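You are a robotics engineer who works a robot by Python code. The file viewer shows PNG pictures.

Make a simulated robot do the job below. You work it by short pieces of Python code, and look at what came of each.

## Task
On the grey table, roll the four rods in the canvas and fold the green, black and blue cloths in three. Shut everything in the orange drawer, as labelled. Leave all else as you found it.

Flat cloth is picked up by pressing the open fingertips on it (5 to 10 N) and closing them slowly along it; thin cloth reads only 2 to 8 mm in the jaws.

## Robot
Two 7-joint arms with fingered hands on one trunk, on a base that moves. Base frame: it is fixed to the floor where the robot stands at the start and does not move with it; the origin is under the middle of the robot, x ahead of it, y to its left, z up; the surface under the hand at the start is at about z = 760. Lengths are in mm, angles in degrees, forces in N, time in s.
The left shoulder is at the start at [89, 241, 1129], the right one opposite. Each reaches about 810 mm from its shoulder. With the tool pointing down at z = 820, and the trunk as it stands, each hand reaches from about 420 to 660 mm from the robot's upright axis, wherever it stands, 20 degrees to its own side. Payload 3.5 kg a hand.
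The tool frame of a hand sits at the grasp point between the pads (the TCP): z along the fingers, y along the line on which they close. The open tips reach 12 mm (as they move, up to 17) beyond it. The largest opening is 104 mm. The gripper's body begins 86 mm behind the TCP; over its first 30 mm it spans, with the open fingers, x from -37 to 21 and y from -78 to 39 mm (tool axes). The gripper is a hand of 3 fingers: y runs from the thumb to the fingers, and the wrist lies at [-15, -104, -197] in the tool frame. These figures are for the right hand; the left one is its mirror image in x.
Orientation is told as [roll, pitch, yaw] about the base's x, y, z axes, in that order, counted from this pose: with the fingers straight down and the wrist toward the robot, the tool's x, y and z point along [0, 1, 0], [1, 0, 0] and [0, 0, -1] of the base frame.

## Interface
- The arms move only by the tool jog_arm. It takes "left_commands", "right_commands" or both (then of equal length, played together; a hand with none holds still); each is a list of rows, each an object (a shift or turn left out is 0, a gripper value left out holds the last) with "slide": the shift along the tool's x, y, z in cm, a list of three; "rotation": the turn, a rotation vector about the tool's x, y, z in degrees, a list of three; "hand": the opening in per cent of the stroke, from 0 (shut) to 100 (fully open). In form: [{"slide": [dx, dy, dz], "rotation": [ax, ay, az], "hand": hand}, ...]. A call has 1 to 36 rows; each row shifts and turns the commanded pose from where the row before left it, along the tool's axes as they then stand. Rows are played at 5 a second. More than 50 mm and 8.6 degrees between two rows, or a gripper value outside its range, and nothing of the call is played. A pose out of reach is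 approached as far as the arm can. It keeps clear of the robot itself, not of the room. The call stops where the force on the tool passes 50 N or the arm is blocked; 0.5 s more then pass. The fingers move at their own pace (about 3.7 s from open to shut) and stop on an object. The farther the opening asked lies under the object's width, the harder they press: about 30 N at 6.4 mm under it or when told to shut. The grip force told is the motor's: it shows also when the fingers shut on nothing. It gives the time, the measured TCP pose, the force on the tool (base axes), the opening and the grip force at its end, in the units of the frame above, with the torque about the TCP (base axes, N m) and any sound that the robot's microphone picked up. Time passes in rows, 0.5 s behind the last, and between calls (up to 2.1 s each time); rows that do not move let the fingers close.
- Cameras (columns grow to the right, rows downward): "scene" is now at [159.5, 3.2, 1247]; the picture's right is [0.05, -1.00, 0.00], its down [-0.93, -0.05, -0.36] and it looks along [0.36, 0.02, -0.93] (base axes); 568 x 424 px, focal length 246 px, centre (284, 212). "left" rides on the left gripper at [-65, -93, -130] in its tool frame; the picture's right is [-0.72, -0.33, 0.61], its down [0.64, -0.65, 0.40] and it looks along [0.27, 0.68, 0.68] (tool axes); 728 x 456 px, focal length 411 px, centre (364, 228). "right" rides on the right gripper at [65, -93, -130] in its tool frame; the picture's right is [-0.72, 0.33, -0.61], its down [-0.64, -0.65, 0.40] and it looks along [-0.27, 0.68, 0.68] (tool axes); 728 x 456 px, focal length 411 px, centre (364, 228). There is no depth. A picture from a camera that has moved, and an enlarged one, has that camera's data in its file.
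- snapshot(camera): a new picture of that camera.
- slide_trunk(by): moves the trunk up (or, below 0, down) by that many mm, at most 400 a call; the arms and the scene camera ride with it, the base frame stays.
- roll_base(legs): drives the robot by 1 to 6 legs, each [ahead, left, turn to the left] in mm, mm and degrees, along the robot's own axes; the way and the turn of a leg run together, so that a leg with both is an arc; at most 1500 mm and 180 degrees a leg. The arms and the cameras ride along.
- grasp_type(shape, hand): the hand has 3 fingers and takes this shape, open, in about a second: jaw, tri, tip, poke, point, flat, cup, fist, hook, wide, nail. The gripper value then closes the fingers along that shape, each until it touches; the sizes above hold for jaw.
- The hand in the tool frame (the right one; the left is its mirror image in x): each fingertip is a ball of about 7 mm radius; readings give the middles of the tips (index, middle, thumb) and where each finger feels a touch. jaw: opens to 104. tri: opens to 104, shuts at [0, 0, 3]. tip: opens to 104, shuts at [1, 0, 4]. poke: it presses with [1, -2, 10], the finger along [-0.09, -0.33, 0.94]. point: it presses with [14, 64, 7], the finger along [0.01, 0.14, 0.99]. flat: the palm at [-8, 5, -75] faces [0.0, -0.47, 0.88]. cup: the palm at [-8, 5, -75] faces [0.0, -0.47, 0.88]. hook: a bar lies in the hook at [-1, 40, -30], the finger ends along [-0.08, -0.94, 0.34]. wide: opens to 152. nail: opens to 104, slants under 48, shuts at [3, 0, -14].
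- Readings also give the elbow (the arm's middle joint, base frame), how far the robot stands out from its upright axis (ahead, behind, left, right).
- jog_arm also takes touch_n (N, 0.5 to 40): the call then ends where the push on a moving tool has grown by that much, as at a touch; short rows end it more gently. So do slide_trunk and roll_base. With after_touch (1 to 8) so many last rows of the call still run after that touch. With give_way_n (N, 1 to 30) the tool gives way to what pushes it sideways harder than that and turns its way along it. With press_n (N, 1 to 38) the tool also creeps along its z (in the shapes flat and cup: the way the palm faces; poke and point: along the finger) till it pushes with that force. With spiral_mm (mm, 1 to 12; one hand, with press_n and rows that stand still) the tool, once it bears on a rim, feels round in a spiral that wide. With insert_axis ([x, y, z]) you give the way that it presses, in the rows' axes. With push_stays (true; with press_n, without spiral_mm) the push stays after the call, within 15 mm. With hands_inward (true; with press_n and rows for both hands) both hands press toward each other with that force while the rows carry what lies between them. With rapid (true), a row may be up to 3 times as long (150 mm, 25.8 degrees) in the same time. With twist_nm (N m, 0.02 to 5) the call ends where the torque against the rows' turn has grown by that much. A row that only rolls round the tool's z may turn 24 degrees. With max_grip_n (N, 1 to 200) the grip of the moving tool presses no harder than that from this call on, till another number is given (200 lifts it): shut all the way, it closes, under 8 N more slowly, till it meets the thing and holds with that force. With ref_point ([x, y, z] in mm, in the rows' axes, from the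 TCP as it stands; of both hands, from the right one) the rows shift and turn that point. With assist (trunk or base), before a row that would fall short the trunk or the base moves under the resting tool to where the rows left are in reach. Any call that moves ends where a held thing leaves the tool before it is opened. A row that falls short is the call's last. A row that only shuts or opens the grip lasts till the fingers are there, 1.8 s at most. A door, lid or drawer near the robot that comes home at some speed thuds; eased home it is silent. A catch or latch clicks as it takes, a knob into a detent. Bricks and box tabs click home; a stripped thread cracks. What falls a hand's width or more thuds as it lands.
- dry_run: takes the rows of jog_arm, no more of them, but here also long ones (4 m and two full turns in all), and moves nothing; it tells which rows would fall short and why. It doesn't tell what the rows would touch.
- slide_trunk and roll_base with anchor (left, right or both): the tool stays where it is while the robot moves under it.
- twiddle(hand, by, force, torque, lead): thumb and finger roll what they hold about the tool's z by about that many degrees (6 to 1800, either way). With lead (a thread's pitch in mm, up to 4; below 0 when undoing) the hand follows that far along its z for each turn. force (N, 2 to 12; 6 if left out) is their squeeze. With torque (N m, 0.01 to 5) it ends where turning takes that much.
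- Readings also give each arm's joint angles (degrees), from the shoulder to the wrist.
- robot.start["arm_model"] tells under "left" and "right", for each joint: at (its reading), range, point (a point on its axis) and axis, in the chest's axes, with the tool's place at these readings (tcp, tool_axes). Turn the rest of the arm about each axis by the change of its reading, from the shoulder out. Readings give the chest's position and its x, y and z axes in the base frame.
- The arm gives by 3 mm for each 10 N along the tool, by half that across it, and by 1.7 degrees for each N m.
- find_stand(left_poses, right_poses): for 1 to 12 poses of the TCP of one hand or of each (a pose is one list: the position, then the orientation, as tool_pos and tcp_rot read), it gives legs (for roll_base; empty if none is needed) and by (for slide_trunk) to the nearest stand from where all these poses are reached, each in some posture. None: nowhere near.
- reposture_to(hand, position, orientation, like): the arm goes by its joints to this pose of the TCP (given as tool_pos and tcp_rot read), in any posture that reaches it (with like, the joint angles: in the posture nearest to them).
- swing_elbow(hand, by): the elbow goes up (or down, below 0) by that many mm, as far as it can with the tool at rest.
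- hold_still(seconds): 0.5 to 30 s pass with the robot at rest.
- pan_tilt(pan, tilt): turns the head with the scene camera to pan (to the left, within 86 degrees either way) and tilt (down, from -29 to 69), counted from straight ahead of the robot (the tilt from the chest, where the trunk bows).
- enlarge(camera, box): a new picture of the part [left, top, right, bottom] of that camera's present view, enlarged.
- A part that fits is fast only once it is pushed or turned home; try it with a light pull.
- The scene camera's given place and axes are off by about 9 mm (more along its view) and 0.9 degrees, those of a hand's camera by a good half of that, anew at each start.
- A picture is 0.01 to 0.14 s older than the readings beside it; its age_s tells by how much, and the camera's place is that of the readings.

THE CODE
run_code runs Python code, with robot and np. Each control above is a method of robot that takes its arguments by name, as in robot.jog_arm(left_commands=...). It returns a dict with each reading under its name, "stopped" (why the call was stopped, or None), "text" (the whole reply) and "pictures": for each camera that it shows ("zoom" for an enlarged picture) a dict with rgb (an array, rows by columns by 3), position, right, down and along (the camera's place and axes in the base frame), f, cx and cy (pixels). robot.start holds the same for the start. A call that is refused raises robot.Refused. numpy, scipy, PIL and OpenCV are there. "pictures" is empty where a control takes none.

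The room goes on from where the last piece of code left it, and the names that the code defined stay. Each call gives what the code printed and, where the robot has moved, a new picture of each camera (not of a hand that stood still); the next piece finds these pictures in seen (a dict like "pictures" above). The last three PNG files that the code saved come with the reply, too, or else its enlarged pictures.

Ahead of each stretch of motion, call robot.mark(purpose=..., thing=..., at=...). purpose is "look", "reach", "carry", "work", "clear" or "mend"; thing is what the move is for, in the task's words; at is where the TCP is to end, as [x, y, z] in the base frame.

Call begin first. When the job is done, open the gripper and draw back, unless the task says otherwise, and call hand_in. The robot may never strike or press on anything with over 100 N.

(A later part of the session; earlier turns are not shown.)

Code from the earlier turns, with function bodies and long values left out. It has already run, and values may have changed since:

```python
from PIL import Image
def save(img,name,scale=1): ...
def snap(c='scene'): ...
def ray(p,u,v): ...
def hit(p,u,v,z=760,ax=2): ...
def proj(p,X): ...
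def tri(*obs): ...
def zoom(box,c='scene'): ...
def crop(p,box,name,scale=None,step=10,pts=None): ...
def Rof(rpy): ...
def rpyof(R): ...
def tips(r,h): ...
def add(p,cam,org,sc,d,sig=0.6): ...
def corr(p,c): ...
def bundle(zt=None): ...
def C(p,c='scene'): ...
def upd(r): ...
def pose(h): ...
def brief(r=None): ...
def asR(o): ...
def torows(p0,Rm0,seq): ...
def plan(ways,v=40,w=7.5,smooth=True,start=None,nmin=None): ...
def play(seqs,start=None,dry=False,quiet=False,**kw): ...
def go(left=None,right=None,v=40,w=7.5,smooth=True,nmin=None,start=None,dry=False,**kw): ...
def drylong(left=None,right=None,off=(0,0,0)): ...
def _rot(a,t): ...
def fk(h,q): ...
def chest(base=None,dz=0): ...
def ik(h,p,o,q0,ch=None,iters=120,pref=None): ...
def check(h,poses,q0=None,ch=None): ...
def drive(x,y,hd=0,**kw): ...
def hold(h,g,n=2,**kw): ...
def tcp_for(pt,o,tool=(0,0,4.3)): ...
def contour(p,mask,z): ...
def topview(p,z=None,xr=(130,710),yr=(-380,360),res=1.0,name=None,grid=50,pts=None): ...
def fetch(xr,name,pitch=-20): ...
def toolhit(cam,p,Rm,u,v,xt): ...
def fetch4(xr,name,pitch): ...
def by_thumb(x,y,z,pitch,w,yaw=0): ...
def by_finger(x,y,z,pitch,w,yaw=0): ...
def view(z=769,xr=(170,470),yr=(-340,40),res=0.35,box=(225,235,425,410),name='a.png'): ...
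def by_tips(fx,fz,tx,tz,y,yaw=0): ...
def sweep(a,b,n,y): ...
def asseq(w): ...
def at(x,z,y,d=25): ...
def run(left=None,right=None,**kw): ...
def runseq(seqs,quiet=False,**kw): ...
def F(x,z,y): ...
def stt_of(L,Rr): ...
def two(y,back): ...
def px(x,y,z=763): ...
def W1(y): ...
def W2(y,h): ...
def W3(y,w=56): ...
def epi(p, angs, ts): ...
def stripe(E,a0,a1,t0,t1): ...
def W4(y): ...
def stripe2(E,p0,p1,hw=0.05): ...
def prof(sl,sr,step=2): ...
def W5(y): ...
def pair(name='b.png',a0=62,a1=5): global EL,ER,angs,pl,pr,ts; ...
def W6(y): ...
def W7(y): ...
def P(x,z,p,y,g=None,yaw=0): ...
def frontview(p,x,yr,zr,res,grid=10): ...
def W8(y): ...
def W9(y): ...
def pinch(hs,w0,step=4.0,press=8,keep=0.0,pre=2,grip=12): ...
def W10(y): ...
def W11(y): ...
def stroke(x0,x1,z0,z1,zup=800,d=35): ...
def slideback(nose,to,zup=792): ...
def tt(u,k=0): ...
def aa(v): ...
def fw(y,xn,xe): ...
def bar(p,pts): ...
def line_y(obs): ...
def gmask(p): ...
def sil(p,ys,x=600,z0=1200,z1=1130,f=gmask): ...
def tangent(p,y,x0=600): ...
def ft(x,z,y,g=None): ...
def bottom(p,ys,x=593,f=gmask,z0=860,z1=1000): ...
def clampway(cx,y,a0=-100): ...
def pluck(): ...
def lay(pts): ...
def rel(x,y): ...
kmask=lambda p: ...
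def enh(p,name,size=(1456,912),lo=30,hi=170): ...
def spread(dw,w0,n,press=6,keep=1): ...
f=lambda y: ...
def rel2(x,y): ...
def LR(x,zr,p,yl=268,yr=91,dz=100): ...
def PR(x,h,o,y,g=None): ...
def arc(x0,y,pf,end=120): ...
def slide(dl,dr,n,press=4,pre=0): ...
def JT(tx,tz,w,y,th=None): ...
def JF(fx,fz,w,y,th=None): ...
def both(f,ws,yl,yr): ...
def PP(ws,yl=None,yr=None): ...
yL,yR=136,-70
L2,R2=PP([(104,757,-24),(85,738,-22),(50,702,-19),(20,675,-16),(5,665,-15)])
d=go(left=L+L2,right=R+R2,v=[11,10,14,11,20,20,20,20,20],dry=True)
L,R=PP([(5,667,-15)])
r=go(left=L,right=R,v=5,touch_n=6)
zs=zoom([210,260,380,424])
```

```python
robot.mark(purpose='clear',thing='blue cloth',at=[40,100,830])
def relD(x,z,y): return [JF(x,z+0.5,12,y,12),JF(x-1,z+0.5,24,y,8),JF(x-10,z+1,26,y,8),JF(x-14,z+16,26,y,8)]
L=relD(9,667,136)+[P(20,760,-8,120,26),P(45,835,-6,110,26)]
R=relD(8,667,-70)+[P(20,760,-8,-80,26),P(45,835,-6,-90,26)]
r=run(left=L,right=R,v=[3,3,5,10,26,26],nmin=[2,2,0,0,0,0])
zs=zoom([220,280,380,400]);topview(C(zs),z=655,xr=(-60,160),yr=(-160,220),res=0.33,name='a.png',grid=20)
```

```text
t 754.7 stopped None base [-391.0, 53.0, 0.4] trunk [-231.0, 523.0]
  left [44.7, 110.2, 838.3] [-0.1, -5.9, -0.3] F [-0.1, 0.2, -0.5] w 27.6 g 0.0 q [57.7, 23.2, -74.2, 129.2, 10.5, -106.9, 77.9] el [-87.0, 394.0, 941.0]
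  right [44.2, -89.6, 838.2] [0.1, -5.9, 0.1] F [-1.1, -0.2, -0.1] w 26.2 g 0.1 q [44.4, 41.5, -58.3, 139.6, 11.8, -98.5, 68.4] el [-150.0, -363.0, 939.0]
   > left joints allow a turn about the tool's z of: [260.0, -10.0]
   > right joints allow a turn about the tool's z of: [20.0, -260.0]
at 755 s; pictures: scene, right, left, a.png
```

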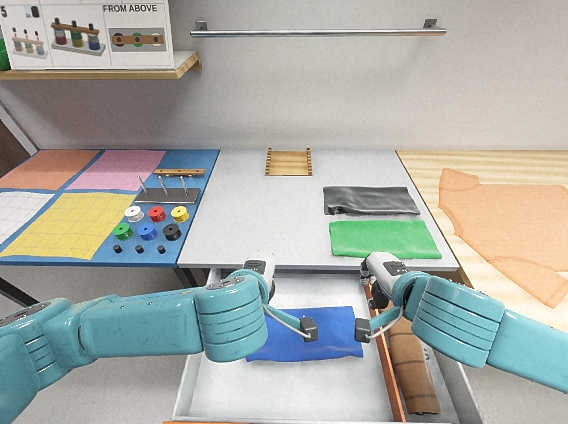

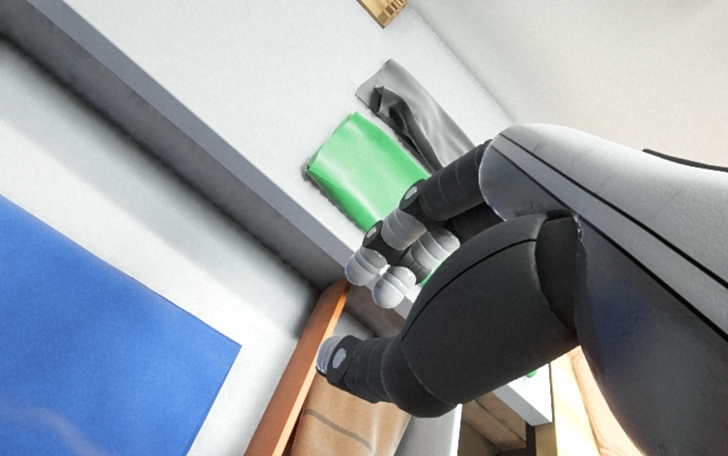

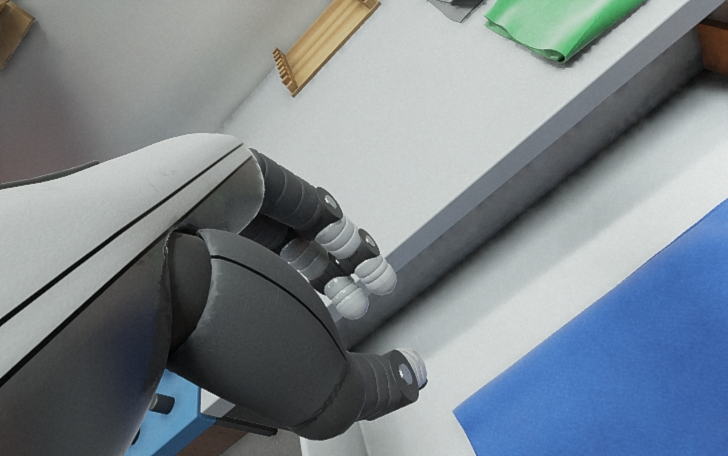

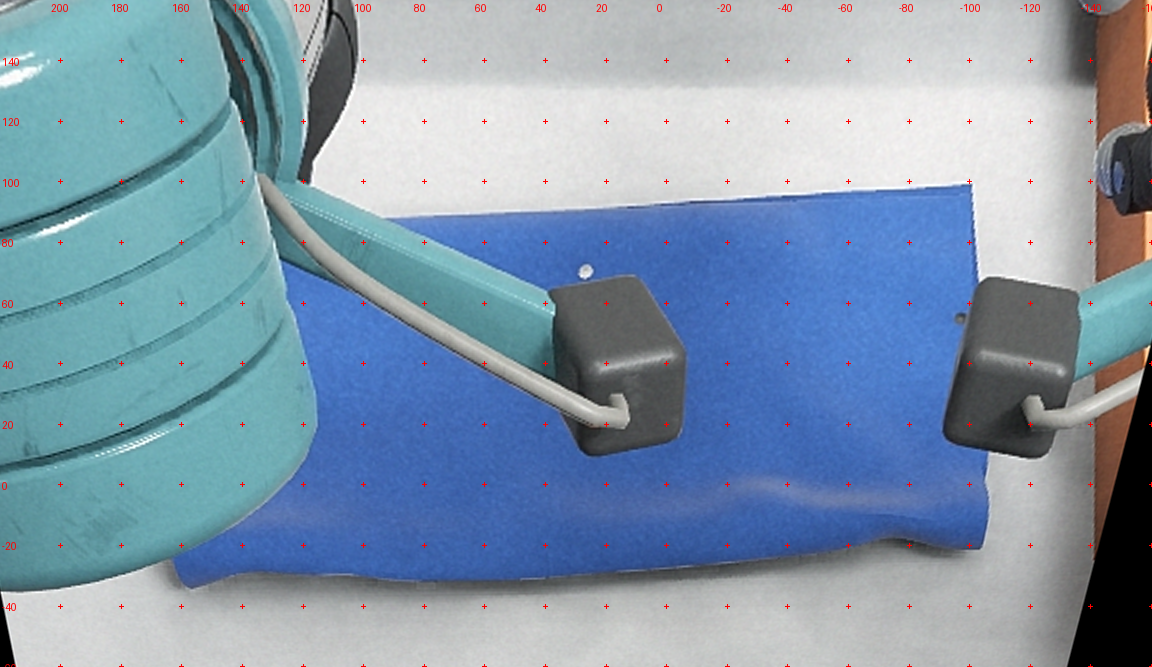

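```python
robot.mark(purpose='reach',thing='green cloth',at=[178,-82,775])
for b in ((-378,-100),(-378,-130)):
    print('base',b);ch=chest(b+(0,))
    check('left',[([350,-80,780],[0,-15,0]),([350,-80,780],[0,-28,0]),([175,-82,770],[0,-8,0]),([150,-35,760],[0,-55,0]),([104,130,774],[0,-24,0]),([5,130,675],[0,-15,0])],ch=ch)
    check('right',[([350,-285,780],[0,-15,0]),([175,-283,770],[0,-8,0]),([150,-235,760],[0,-55,0]),([104,-72,774],[0,-24,0]),([5,-72,675],[0,-15,0])],ch=ch)
```

```text
base (-378, -100)
l [350 -80 780] [  0. -15.   0.] q [ 73.  -3. -72.  43.  11. -49.  64.] err 0 0 elb [-18. 104. 999.] wr [198. -65. 943.]
l [350 -80 780] [  0. -28.   0.] q [ 65.   0. -69.  51. -14. -48.  78.] err 0 0 elb [-37. 120. 964.] wr [165. -65. 905.]
l [175 -82 770] [ 0. -8.  0.] q [ 54.  13. -68.  95.   3. -83.  68.] err 0 0 elb [-73. 186. 922.] wr [ 44. -67. 951.]
l [150 -35 760] [  0. -55.   0.] q [ 21.  17. -61.  94. -79. -59.  98.] err 0 0 elb [-220.  210.  845.] wr [-71. -20. 788.]
l [104 130 774] [  0. -24.   0.] q [ 13.  47. -39. 128. -17. -60.  66.] err 0 0 elb [-257.  355.  916.] wr [-72. 145. 912.]
l [  5 130 675] [  0. -15.   0.] q [ -4.  46. -40. 123. -28. -54.  72.] err 0 0 elb [-323.  349.  912.] wr [-147.  145.  838.]
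r [ 350 -285  780] [  0. -15.   0.] q [ 63.  22. -56.  65.  17. -47.  47.] err 0 0 elb [ -49. -429.  968.] wr [ 198. -300.  943.]
r [ 175 -283  770] [ 0. -8.  0.] q [ 46.  41. -57. 110.  13. -71.  60.] err 0 0 elb [-132. -515.  943.] wr [  44. -298.  951.]
r [ 150 -235  760] [  0. -55.   0.] q [ 15.  27. -52. 100. -79. -52. 103.] err 0 0 elb [-249. -455.  857.] wr [ -71. -250.  788.]
r [104 -72 774] [  0. -24.   0.] q [ 22.   1. -57. 106. -40. -76.  57.] err 0 0 elb [-210. -319.  840.] wr [-72. -87. 912.]
r [  5 -72 675] [  0. -15.   0.] q [  8.   3. -59. 102. -47. -72.  64.] err 0 0 elb [-288. -328.  830.] wr [-147.  -87.  838.]
base (-378, -130)
l [350 -80 780] [  0. -15.   0.] q [ 71.   3. -69.  50.  11. -50.  62.] err 0 0 elb [-20. 104. 990.] wr [198. -65. 943.]
l [350 -80 780] [  0. -28.   0.] q [ 63.   5. -66.  57. -13. -48.  75.] err 0 0 elb [-41. 117. 955.] wr [165. -65. 905.]
l [175 -82 770] [ 0. -8.  0.] q [ 52.  17. -66.  99.   4. -82.  66.] err 0 0 elb [-83. 181. 919.] wr [ 44. -67. 951.]
l [150 -35 760] [  0. -55.   0.] q [ 19.  22. -58.  97. -78. -57. 100.] err 0 0 elb [-229.  203.  849.] wr [-71. -20. 788.]
l [104 130 774] [  0. -24.   0.] q [ 12.  54. -38. 127. -15. -56.  71.] err 0 0 elb [-260.  349.  943.] wr [-72. 145. 912.]
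l [  5 130 675] [  0. -15.   0.] q [ -5.  52. -39. 123. -27. -51.  78.] err 0 0 elb [-320.  342.  936.] wr [-147.  145.  838.]
r [ 350 -285  780] [  0. -15.   0.] q [ 64.  19. -58.  63.  14. -49.  50.] err 0 0 elb [ -43. -440.  968.] wr [ 198. -300.  943.]
r [ 175 -283  770] [ 0. -8.  0.] q [ 48.  36. -59. 109.  11. -74.  62.] err 0 0 elb [-120. -524.  935.] wr [  44. -298.  951.]
r [ 150 -235  760] [  0. -55.   0.] q [ 17.  24. -55.  98. -79. -55. 101.] err 0 0 elb [-239. -465.  851.] wr [ -71. -250.  788.]
r [104 -72 774] [  0. -24.   0.] q [ 26.  -2. -61. 100. -41. -79.  60.] err 0 0 elb [-195. -329.  846.] wr [-72. -87. 912.]
r [  5 -72 675] [  0. -15.   0.] q [ 11.  -1. -63.  97. -47. -74.  67.] err 0 0 elb [-274. -337.  832.] wr [-147.  -87.  838.]
at 755 s; pictures: none, as the robot has not moved
```

```python
r=drive(-382,-100,0);brief()
zs=zoom([240,170,390,282]);ps=C(zs);topview(ps,z=762,xr=(130,480),yr=(-350,-10),res=0.33,name='a.png',grid=20)
pl=C(snap('left'),'left');pr=C(snap('right'),'right')
enh(pl,'b.png',lo=0,hi=220);enh(pr,'c.png',lo=0,hi=255)
```

```text
t 756.4 stopped None base [-377.2, -99.9, 0.6] trunk [-231.0, 523.0]
  left [53.5, -44.5, 838.0] [0.0, -5.9, -0.4] F [0.0, -0.2, 0.1] w 27.6 g 0.1 q [57.6, 23.2, -74.2, 129.1, 10.4, -106.8, 77.9] el [-78.0, 239.0, 941.0]
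  right [52.7, -244.5, 838.2] [0.1, -6.0, -0.1] F [-0.5, 0.0, 0.4] w 26.2 g 0.1 q [44.4, 41.5, -58.3, 139.5, 11.7, -98.6, 68.4] el [-142.0, -517.0, 939.0]
at 756 s; pictures: scene, right, left, a.png, b.png, c.png
```

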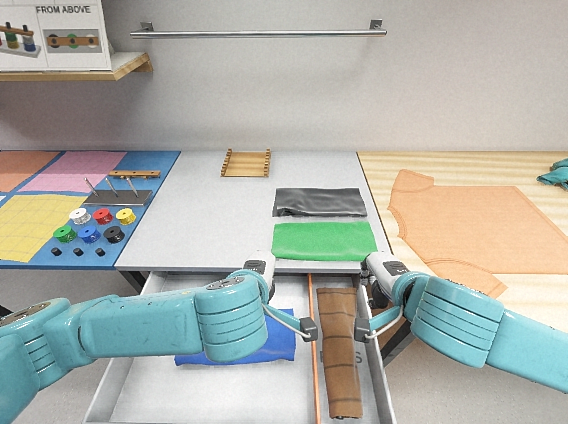

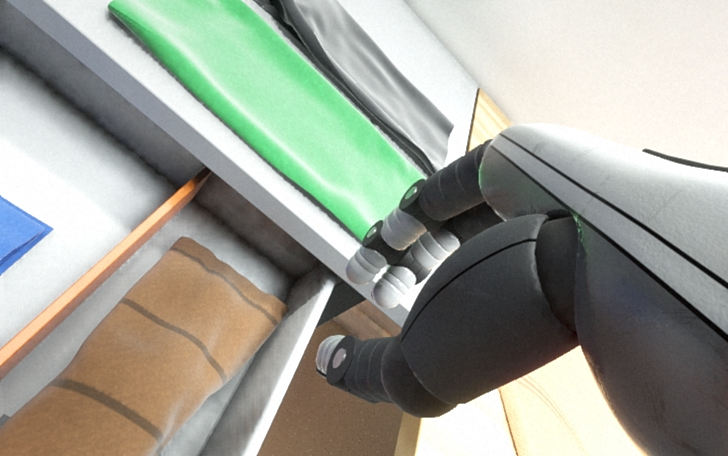

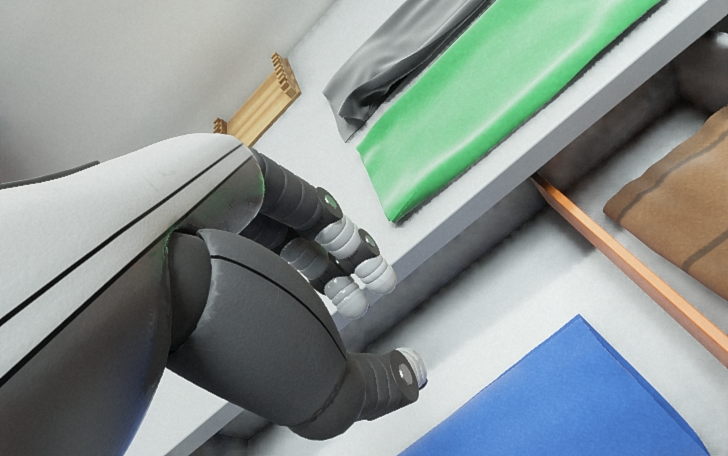

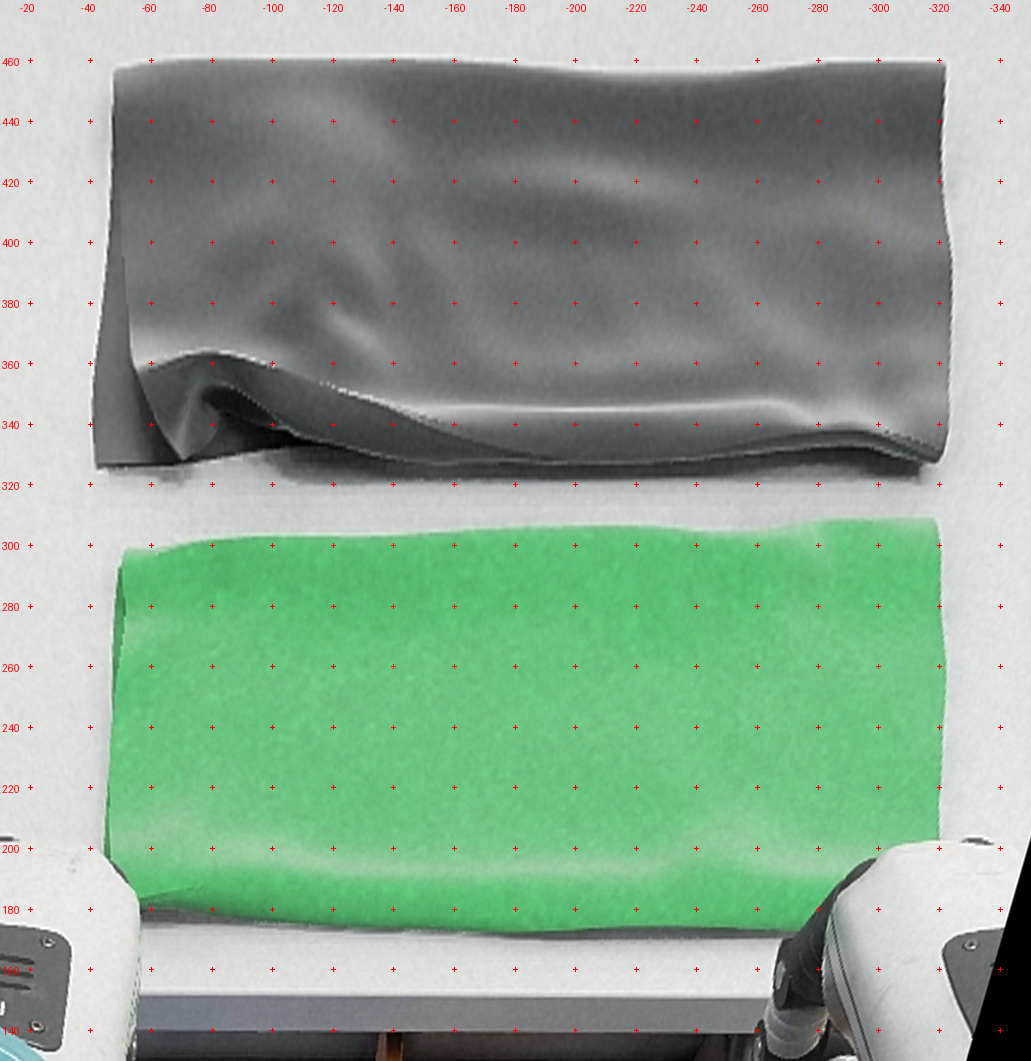

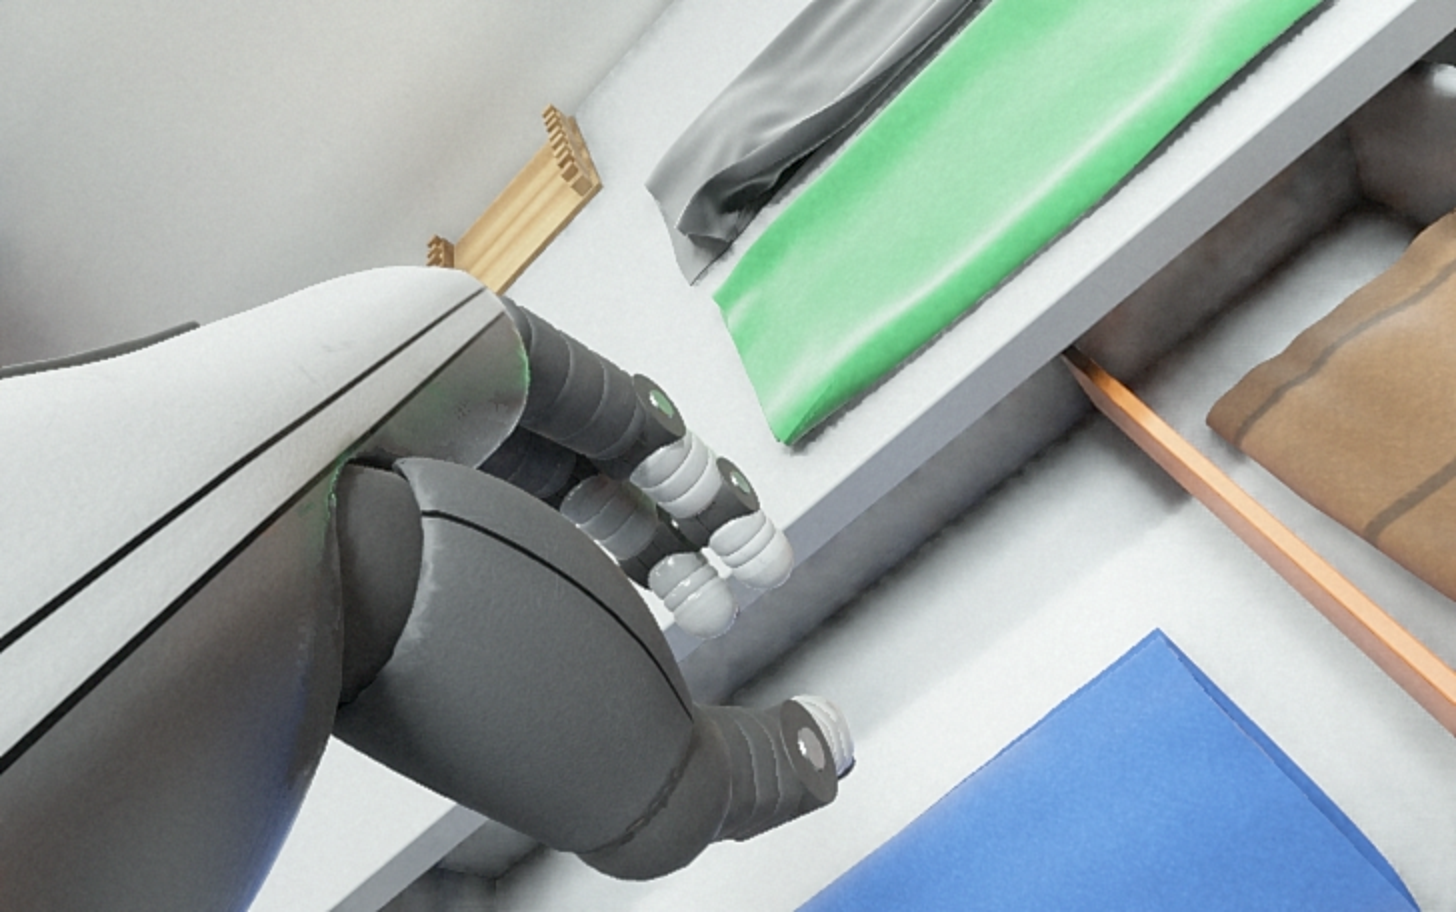

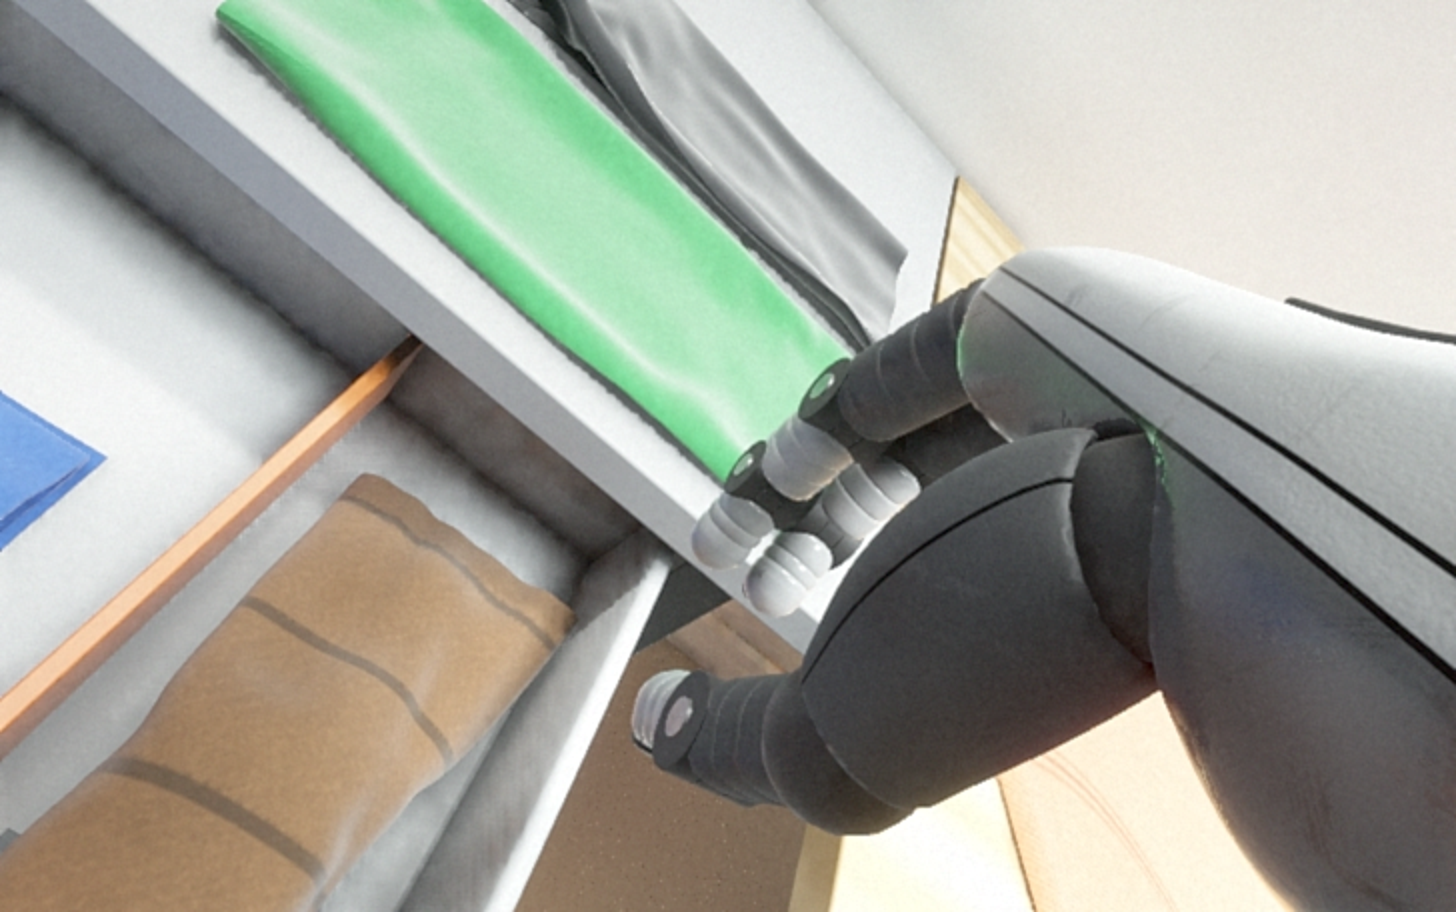

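```python
L=[JF(195,812,58,-78,6),JF(214,790,58,-83,6),JF(214,773.5,58,-83,6)]
R=[JF(190,812,58,-280,6),JF(209,790,58,-285,6),JF(209,773.5,58,-285,6)]
r=run(left=L,right=R,v=[26,14,8],nmin=[5,0,0])
robot.mark(purpose='carry',thing='green cloth (slide to the table edge)',at=[167,-33,770])
r=slide([-11,50,0],[-8,50,0],7,press=5,pre=3)
print(tips(r,'left'),tips(r,'right'))
zs=zoom([220,190,390,300]);ps=C(zs);topview(ps,z=762,xr=(110,340),yr=(-320,40),res=0.33,name='a.png',grid=20)
```

```text
t 758.8 stopped None base [-379.9, -95.6, 0.6] trunk [-231.0, 523.0]
  left [177.5, -83.5, 774.2] [0.1, -6.2, 0.1] F [-0.3, -0.5, 0.4] w 55.9 g 0.0 q [60.8, 13.2, -73.3, 93.0, 10.3, -82.3, 71.8] el [-58.0, 188.0, 946.0]
  right [171.8, -285.1, 773.4] [0.1, -6.0, -0.1] F [-0.7, -0.1, 0.6] w 56.2 g 0.0 q [46.4, 40.5, -54.7, 109.8, 16.0, -72.2, 58.2] el [-133.0, -514.0, 943.0]
   > left joints allow a turn about the tool's z of: [130.0, -90.0]
   > right joints allow a turn about the tool's z of: [120.0, -210.0]
t 761.3 stopped None base [-379.8, -95.6, 0.6] trunk [-231.0, 523.0]
  left [168.1, -34.6, 768.9] [0.0, -6.7, -0.1] F [-0.2, -1.5, 4.3] w 57.4 g 0.1 q [57.8, 22.3, -71.7, 101.0, 10.2, -80.4, 70.9] el [-76.0, 235.0, 942.0]
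  right [165.8, -236.1, 769.1] [-0.1, -6.6, -0.2] F [0.0, -1.0, 6.1] w 57.4 g 0.0 q [46.4, 32.5, -57.1, 108.7, 10.0, -77.2, 60.3] el [-120.0, -478.0, 924.0]
   > left joints allow a turn about the tool's z of: [150.0, -90.0]
   > right joints allow a turn about the tool's z of: [90.0, -210.0]
[[204.4 -41.3 769.4]
 [204.4 -22.9 769.2]
 [132.  -34.1 761.2]] [[ 202.  -229.6  769.1]
 [ 201.7 -247.3  769.1]
 [ 129.1 -235.9  761.7]]
at 761 s; pictures: scene, right, left, a.png
```

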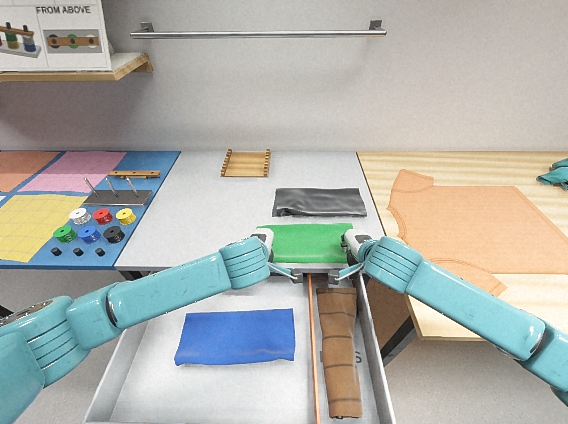

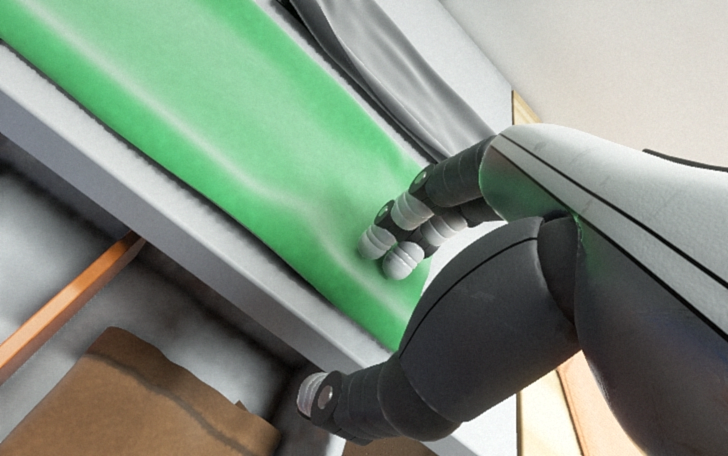

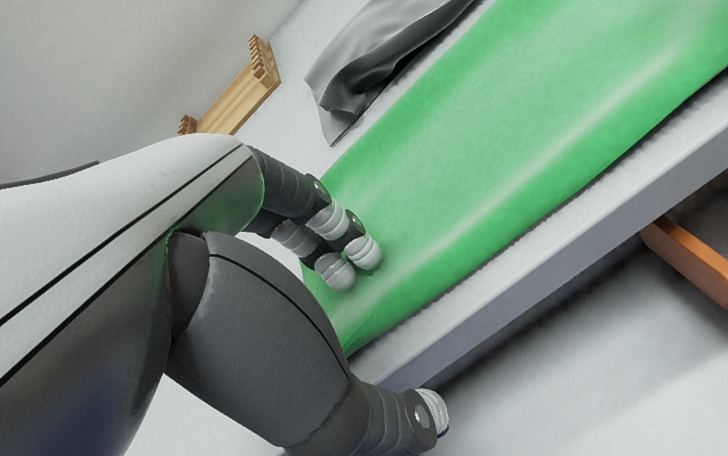

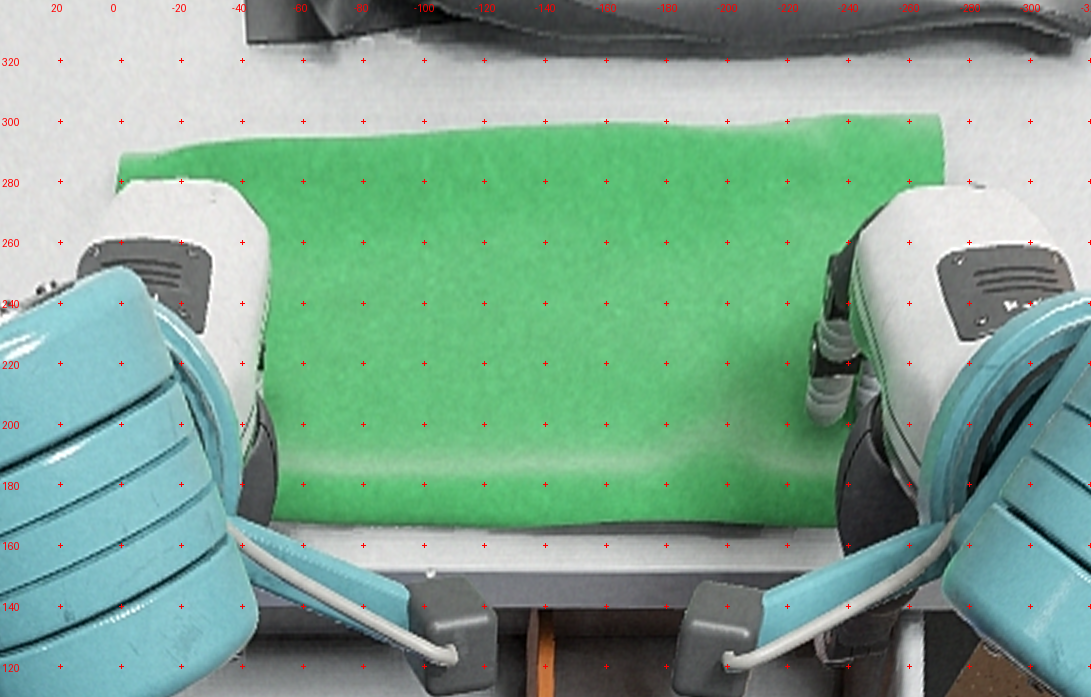

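```python
robot.mark(purpose='work',thing='green cloth (grip the near fold)',at=[144,-22,768])
def rake(x0,y0,dy,z=769.3,w0=58):
    a=[(x0-1,z,w0,14,.25),(x0-3.5,z,w0-1,21,.5),(195,z,55,28,.75),(190,z,51,35,1),(184,z+.2,46,42,1),(177,z+.4,41,49,1),(170,z+.6,36,55,1),
       (165.5,z+.7,31,55,1),(162.5,z+.7,26,55,1),(159.8,z+.7,21,55,1),(157,z+.8,15.5,55,1),(154.5,z+1,10,55,1),(152.5,z+1.8,5,55,1),(151.5,z+2.5,0,55,1)]
    return [JF(x,zz,w,y0+dy*k,th) for x,zz,w,th,k in a]
L=rake(204,-34.6,12);R=rake(202,-236,12)
for p,o,w in L: print(np.round(p+Rof(o)@[0,-(w/2+7.8),3.2]),end=' ')
d=go(left=L+[L[-1]],right=R+[R[-1]],v=30,w=8,nmin=[1]*14+[3],smooth=False,dry=True)
if 'every row is in reach' in d['text']:
    r=go(left=L[:7],right=R[:7],v=30,w=8,nmin=[1]*7,smooth=False)
    print(tips(r,'left'),tips(r,'right'))
```

```text
[132. -32. 752.] [133. -29. 744.] [133. -26. 737.] [136. -23. 732.] [138. -23. 729.] [140. -23. 728.] [140. -23. 728.] [139. -23. 733.] [138. -23. 737.] [139. -23. 741.] [139. -23. 745.] [140. -23. 750.] [141. -23. 755.] [142. -23. 760.] 17 rows: every row is in reach
left fingertips at the last pose, as now bent (base frame): [[168.0, -27.0, 792.0], [168.0, -10.0, 792.0], [125.0, -21.0, 734.0]]
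right fingertips at the last pose, as now bent (base frame): [[168.0, -217.0, 793.0], [168.0, -234.0, 793.0], [125.0, -223.0, 734.0]]
t 763.2 stopped None base [-379.8, -95.6, 0.6] trunk [-231.0, 523.0]
  left [151.8, -21.6, 749.4] [0.0, -54.4, 0.0] F [1.3, 0.8, 2.0] w 38.4 g 7.2 q [41.6, 23.9, -87.9, 92.1, -62.3, -77.4, 108.2] el [-146.0, 241.0, 886.0]
  right [151.7, -223.4, 749.9] [-0.1, -54.6, 0.4] F [-0.2, -0.6, 0.3] w 38.2 g 0.0 q [25.2, 30.0, -65.7, 97.0, -73.6, -61.7, 106.3] el [-210.0, -465.0, 870.0]
   > left joints allow a turn about the tool's z of: [310.0, -110.0]
   > right joints allow a turn about the tool's z of: [100.0, -310.0]
[[169.9 -27.3 768.2]
 [171.  -10.5 768.5]
 [139.5 -21.7 729. ]] [[ 170.3 -217.4  769.8]
 [ 170.3 -234.   769.6]
 [ 139.4 -223.5  725.9]]
at 763 s; pictures: scene, right, left
```

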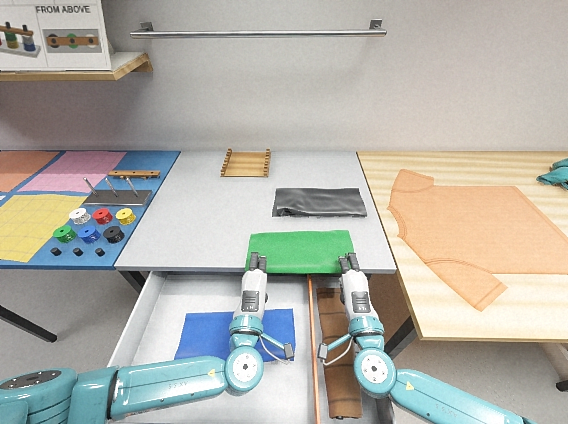

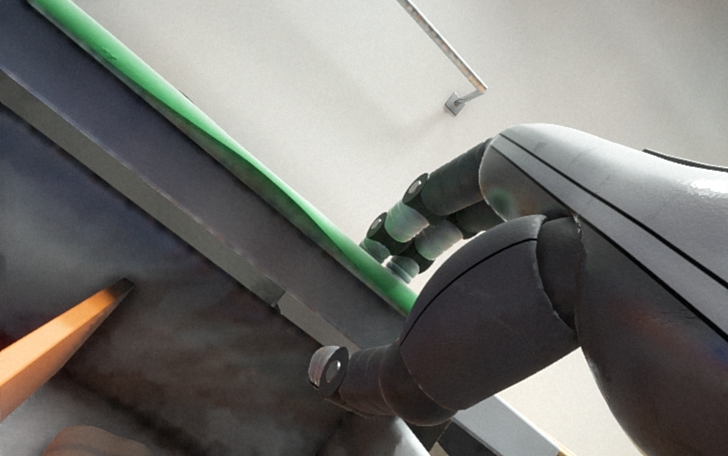

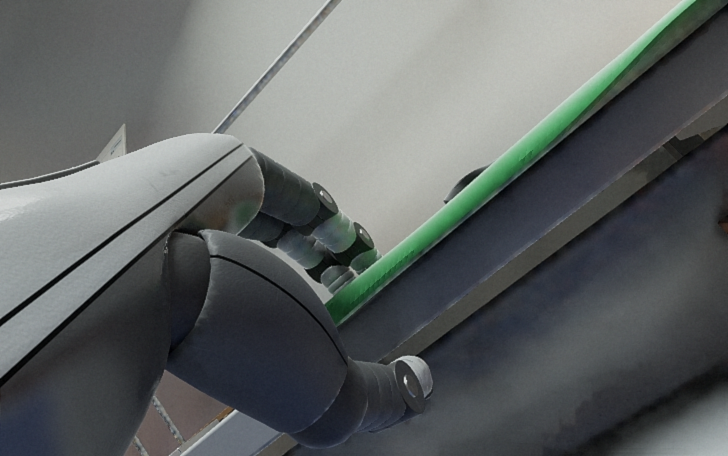

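```python
zs=zoom([220,200,390,310]);ps=C(zs);topview(ps,z=762,xr=(100,320),yr=(-300,50),res=0.33,name='a.png',grid=20)
```

```text
at 763 s; pictures: a.png
```

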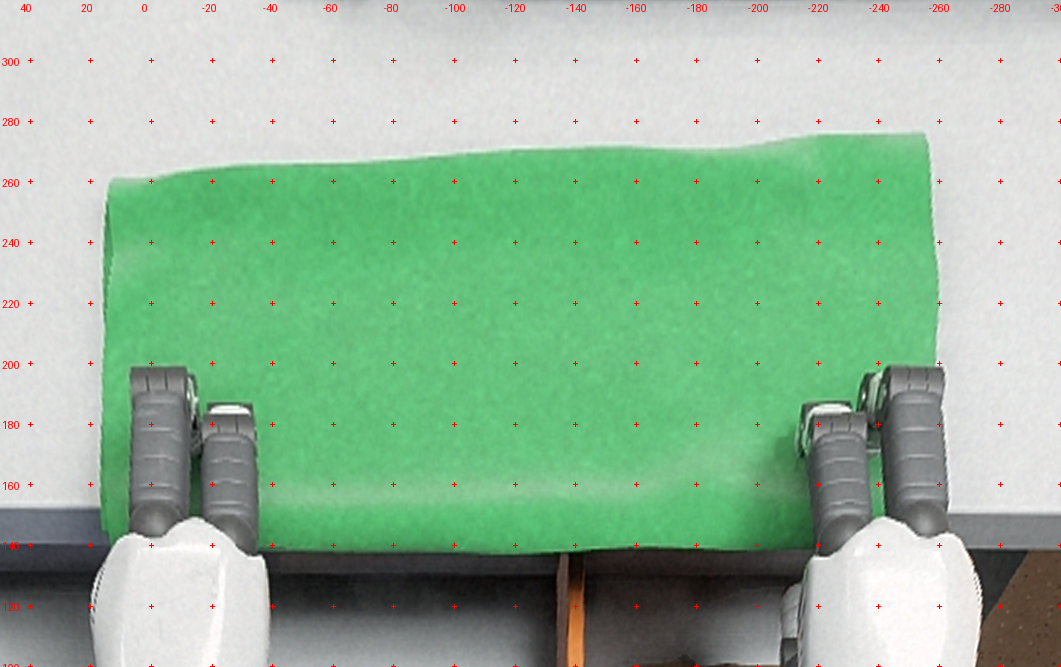

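```python
Lr=[(p+[0,0,-0.3],o,w) for p,o,w in L[7:]];Rr=[(p+[0,0,-0.9],o,w) for p,o,w in R[7:]]
r=go(left=Lr+[L[-1]],right=Rr+[R[-1]],v=30,w=8,nmin=[1]*7+[3],smooth=False,max_grip_n=12)
print(tips(r,'left'),tips(r,'right'))
a=zoom([280,200,560,440],'left');enh(a,'a.png',size=(1092,684),lo=0,hi=200)
b=zoom([170,200,450,440],'right');enh(b,'b.png',size=(1092,684),lo=0,hi=220)
zs=zoom([220,200,390,310]);ps=C(zs);topview(ps,z=762,xr=(100,320),yr=(-300,50),res=0.33,name='c.png',grid=20)
```

```text
t 766.1 stopped None base [-379.8, -95.6, 0.6] trunk [-231.0, 523.0]
  left [143.7, -22.6, 767.6] [0.0, -55.1, 0.0] F [0.0, 0.7, 2.0] w 0.0 g 12.2 q [41.3, 25.1, -87.4, 96.9, -62.6, -78.9, 105.0] el [-148.0, 247.0, 887.0]
  right [143.7, -223.9, 767.2] [0.0, -54.7, -0.3] F [-0.6, 0.4, -0.2] w 10.8 g 12.0 q [24.0, 31.1, -64.8, 102.0, -72.0, -63.1, 102.3] el [-215.0, -470.0, 871.0]
   > left joints allow a turn about the tool's z of: [310.0, -110.0]
   > right joints allow a turn about the tool's z of: [100.0, -310.0]
[[150.3 -28.  767.9]
 [150.7 -11.5 768.7]
 [141.2 -22.3 756.9]] [[ 152.  -217.1  772.5]
 [ 152.7 -235.1  774.3]
 [ 141.4 -223.1  762.2]]
at 766 s; pictures: scene, right, left, a.png, b.png, c.png
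```

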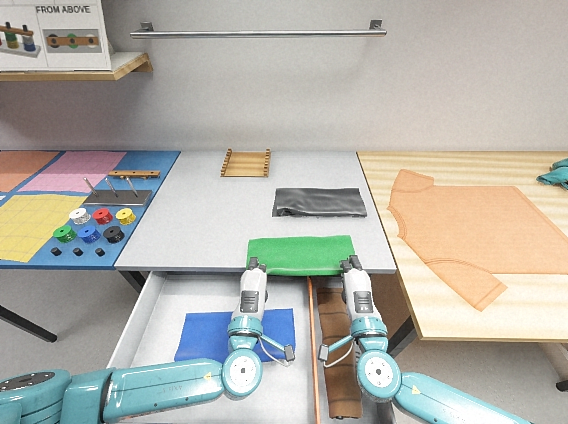

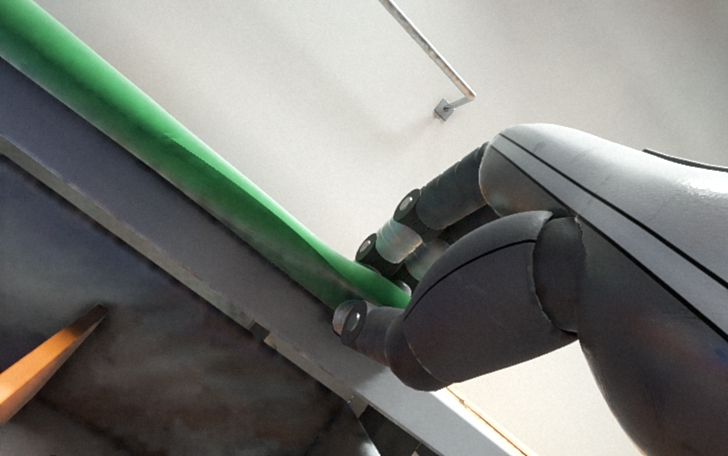

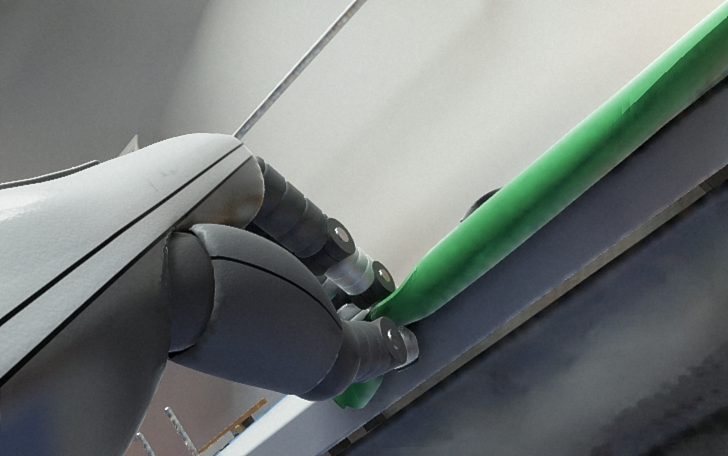

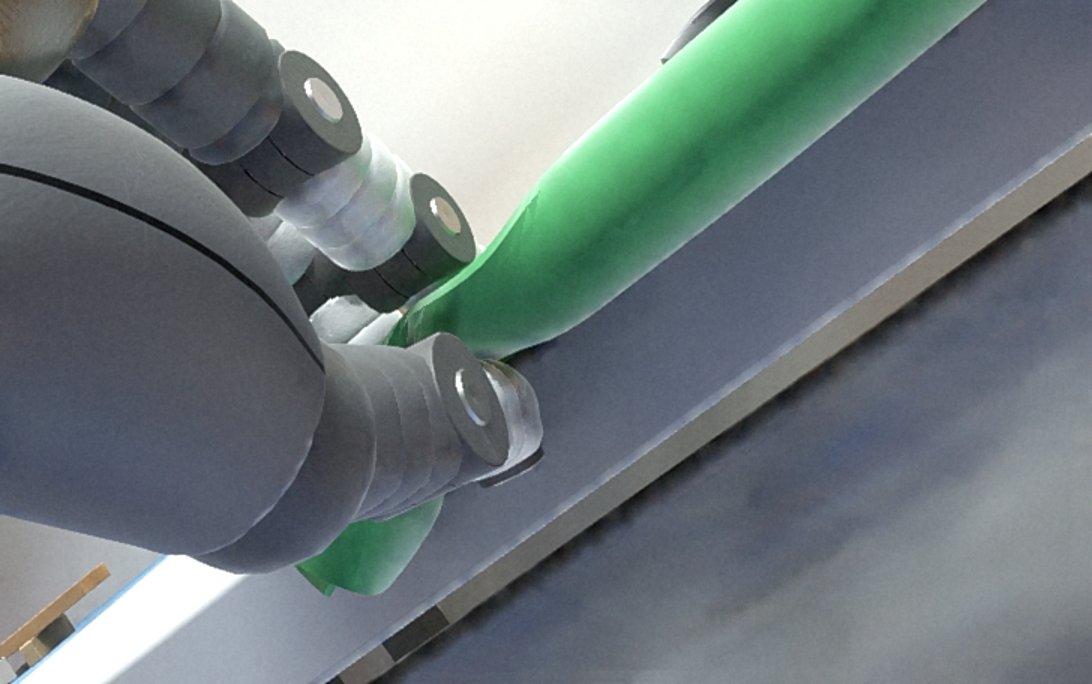

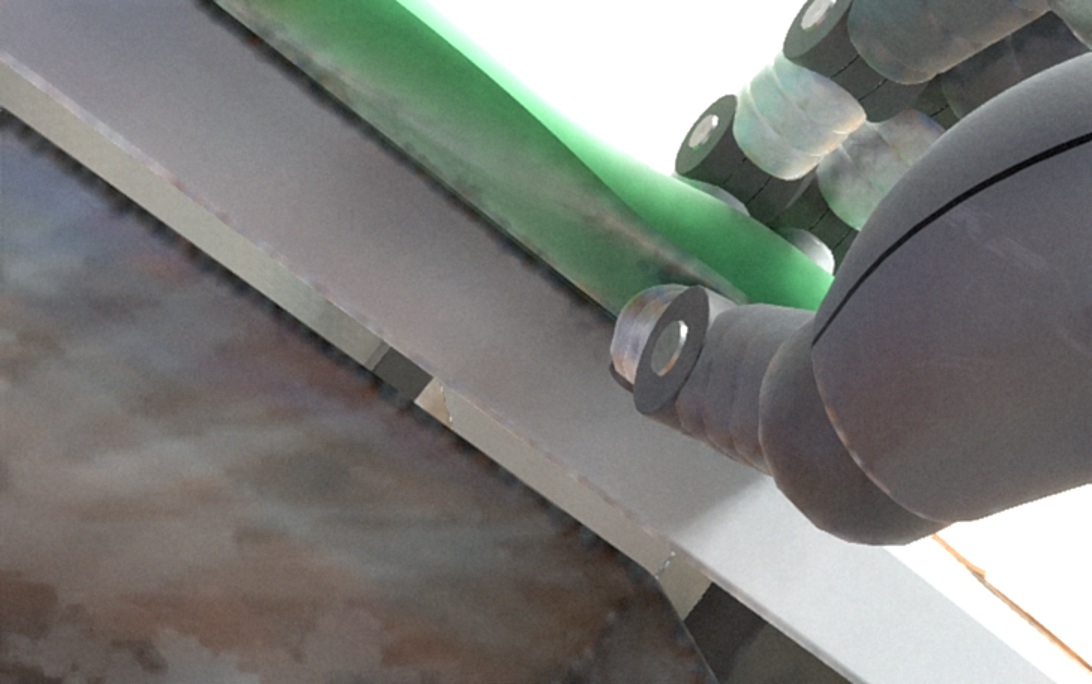

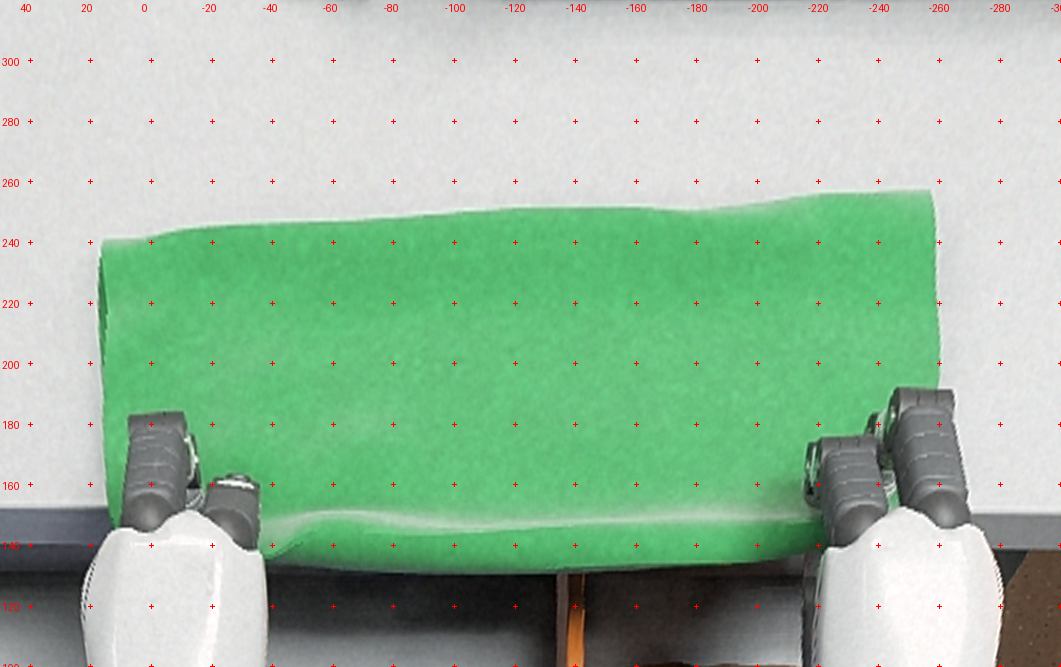

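```python
robot.mark(purpose='carry',thing='green cloth',at=[-2,129,676])
ws=[(141,773,-54,0),(128,795,-46,0),(112,825,-34,0),(92,850,-26,2),(78,852,-24,22),(80,830,-24,95),(86,800,-24,140),(88,782,-24,151.5)]
L=[P(x,z,p,-22.6+d) for x,z,p,d in ws];R=[P(x,z,p,-224+d) for x,z,p,d in ws]
vv=[5,10,12,12,11,16,14,9]
d=go(left=L,right=R,v=vv,dry=True)
if 'every row is in reach' in d['text']:
    r=go(left=L,right=R,v=vv)
    zs=zoom([150,240,320,390]);Image.fromarray(zs['rgb']).resize((1136,848),Image.BICUBIC).save('a.png')
```

```text
24 rows: every row is in reach
left fingertips at the last pose, as now bent (base frame): [[93.0, 124.0, 782.0], [94.0, 141.0, 783.0], [80.0, 130.0, 778.0]]
right fingertips at the last pose, as now bent (base frame): [[97.0, -66.0, 787.0], [98.0, -83.0, 787.0], [82.0, -71.0, 783.0]]
t 771.7 stopped None base [-379.8, -95.6, 0.6] trunk [-231.0, 523.0]
  left [86.6, 129.0, 785.3] [0.0, -24.1, 0.0] F [-0.4, -1.0, -0.3] w 0.0 g 12.1 q [36.9, 59.6, -69.2, 131.3, -18.1, -67.6, 86.0] el [-208.0, 391.0, 979.0]
  right [86.1, -72.0, 785.1] [0.2, -24.0, 0.1] F [-0.9, 0.0, -0.1] w 10.1 g 11.4 q [33.3, 7.6, -69.2, 109.5, -33.2, -87.8, 67.0] el [-165.0, -349.0, 857.0]
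   > left joints allow a turn about the tool's z of: [80.0, -100.0]
   > right joints allow a turn about the tool's z of: [40.0, -290.0]
at 772 s; pictures: scene, right, left, a.png
```

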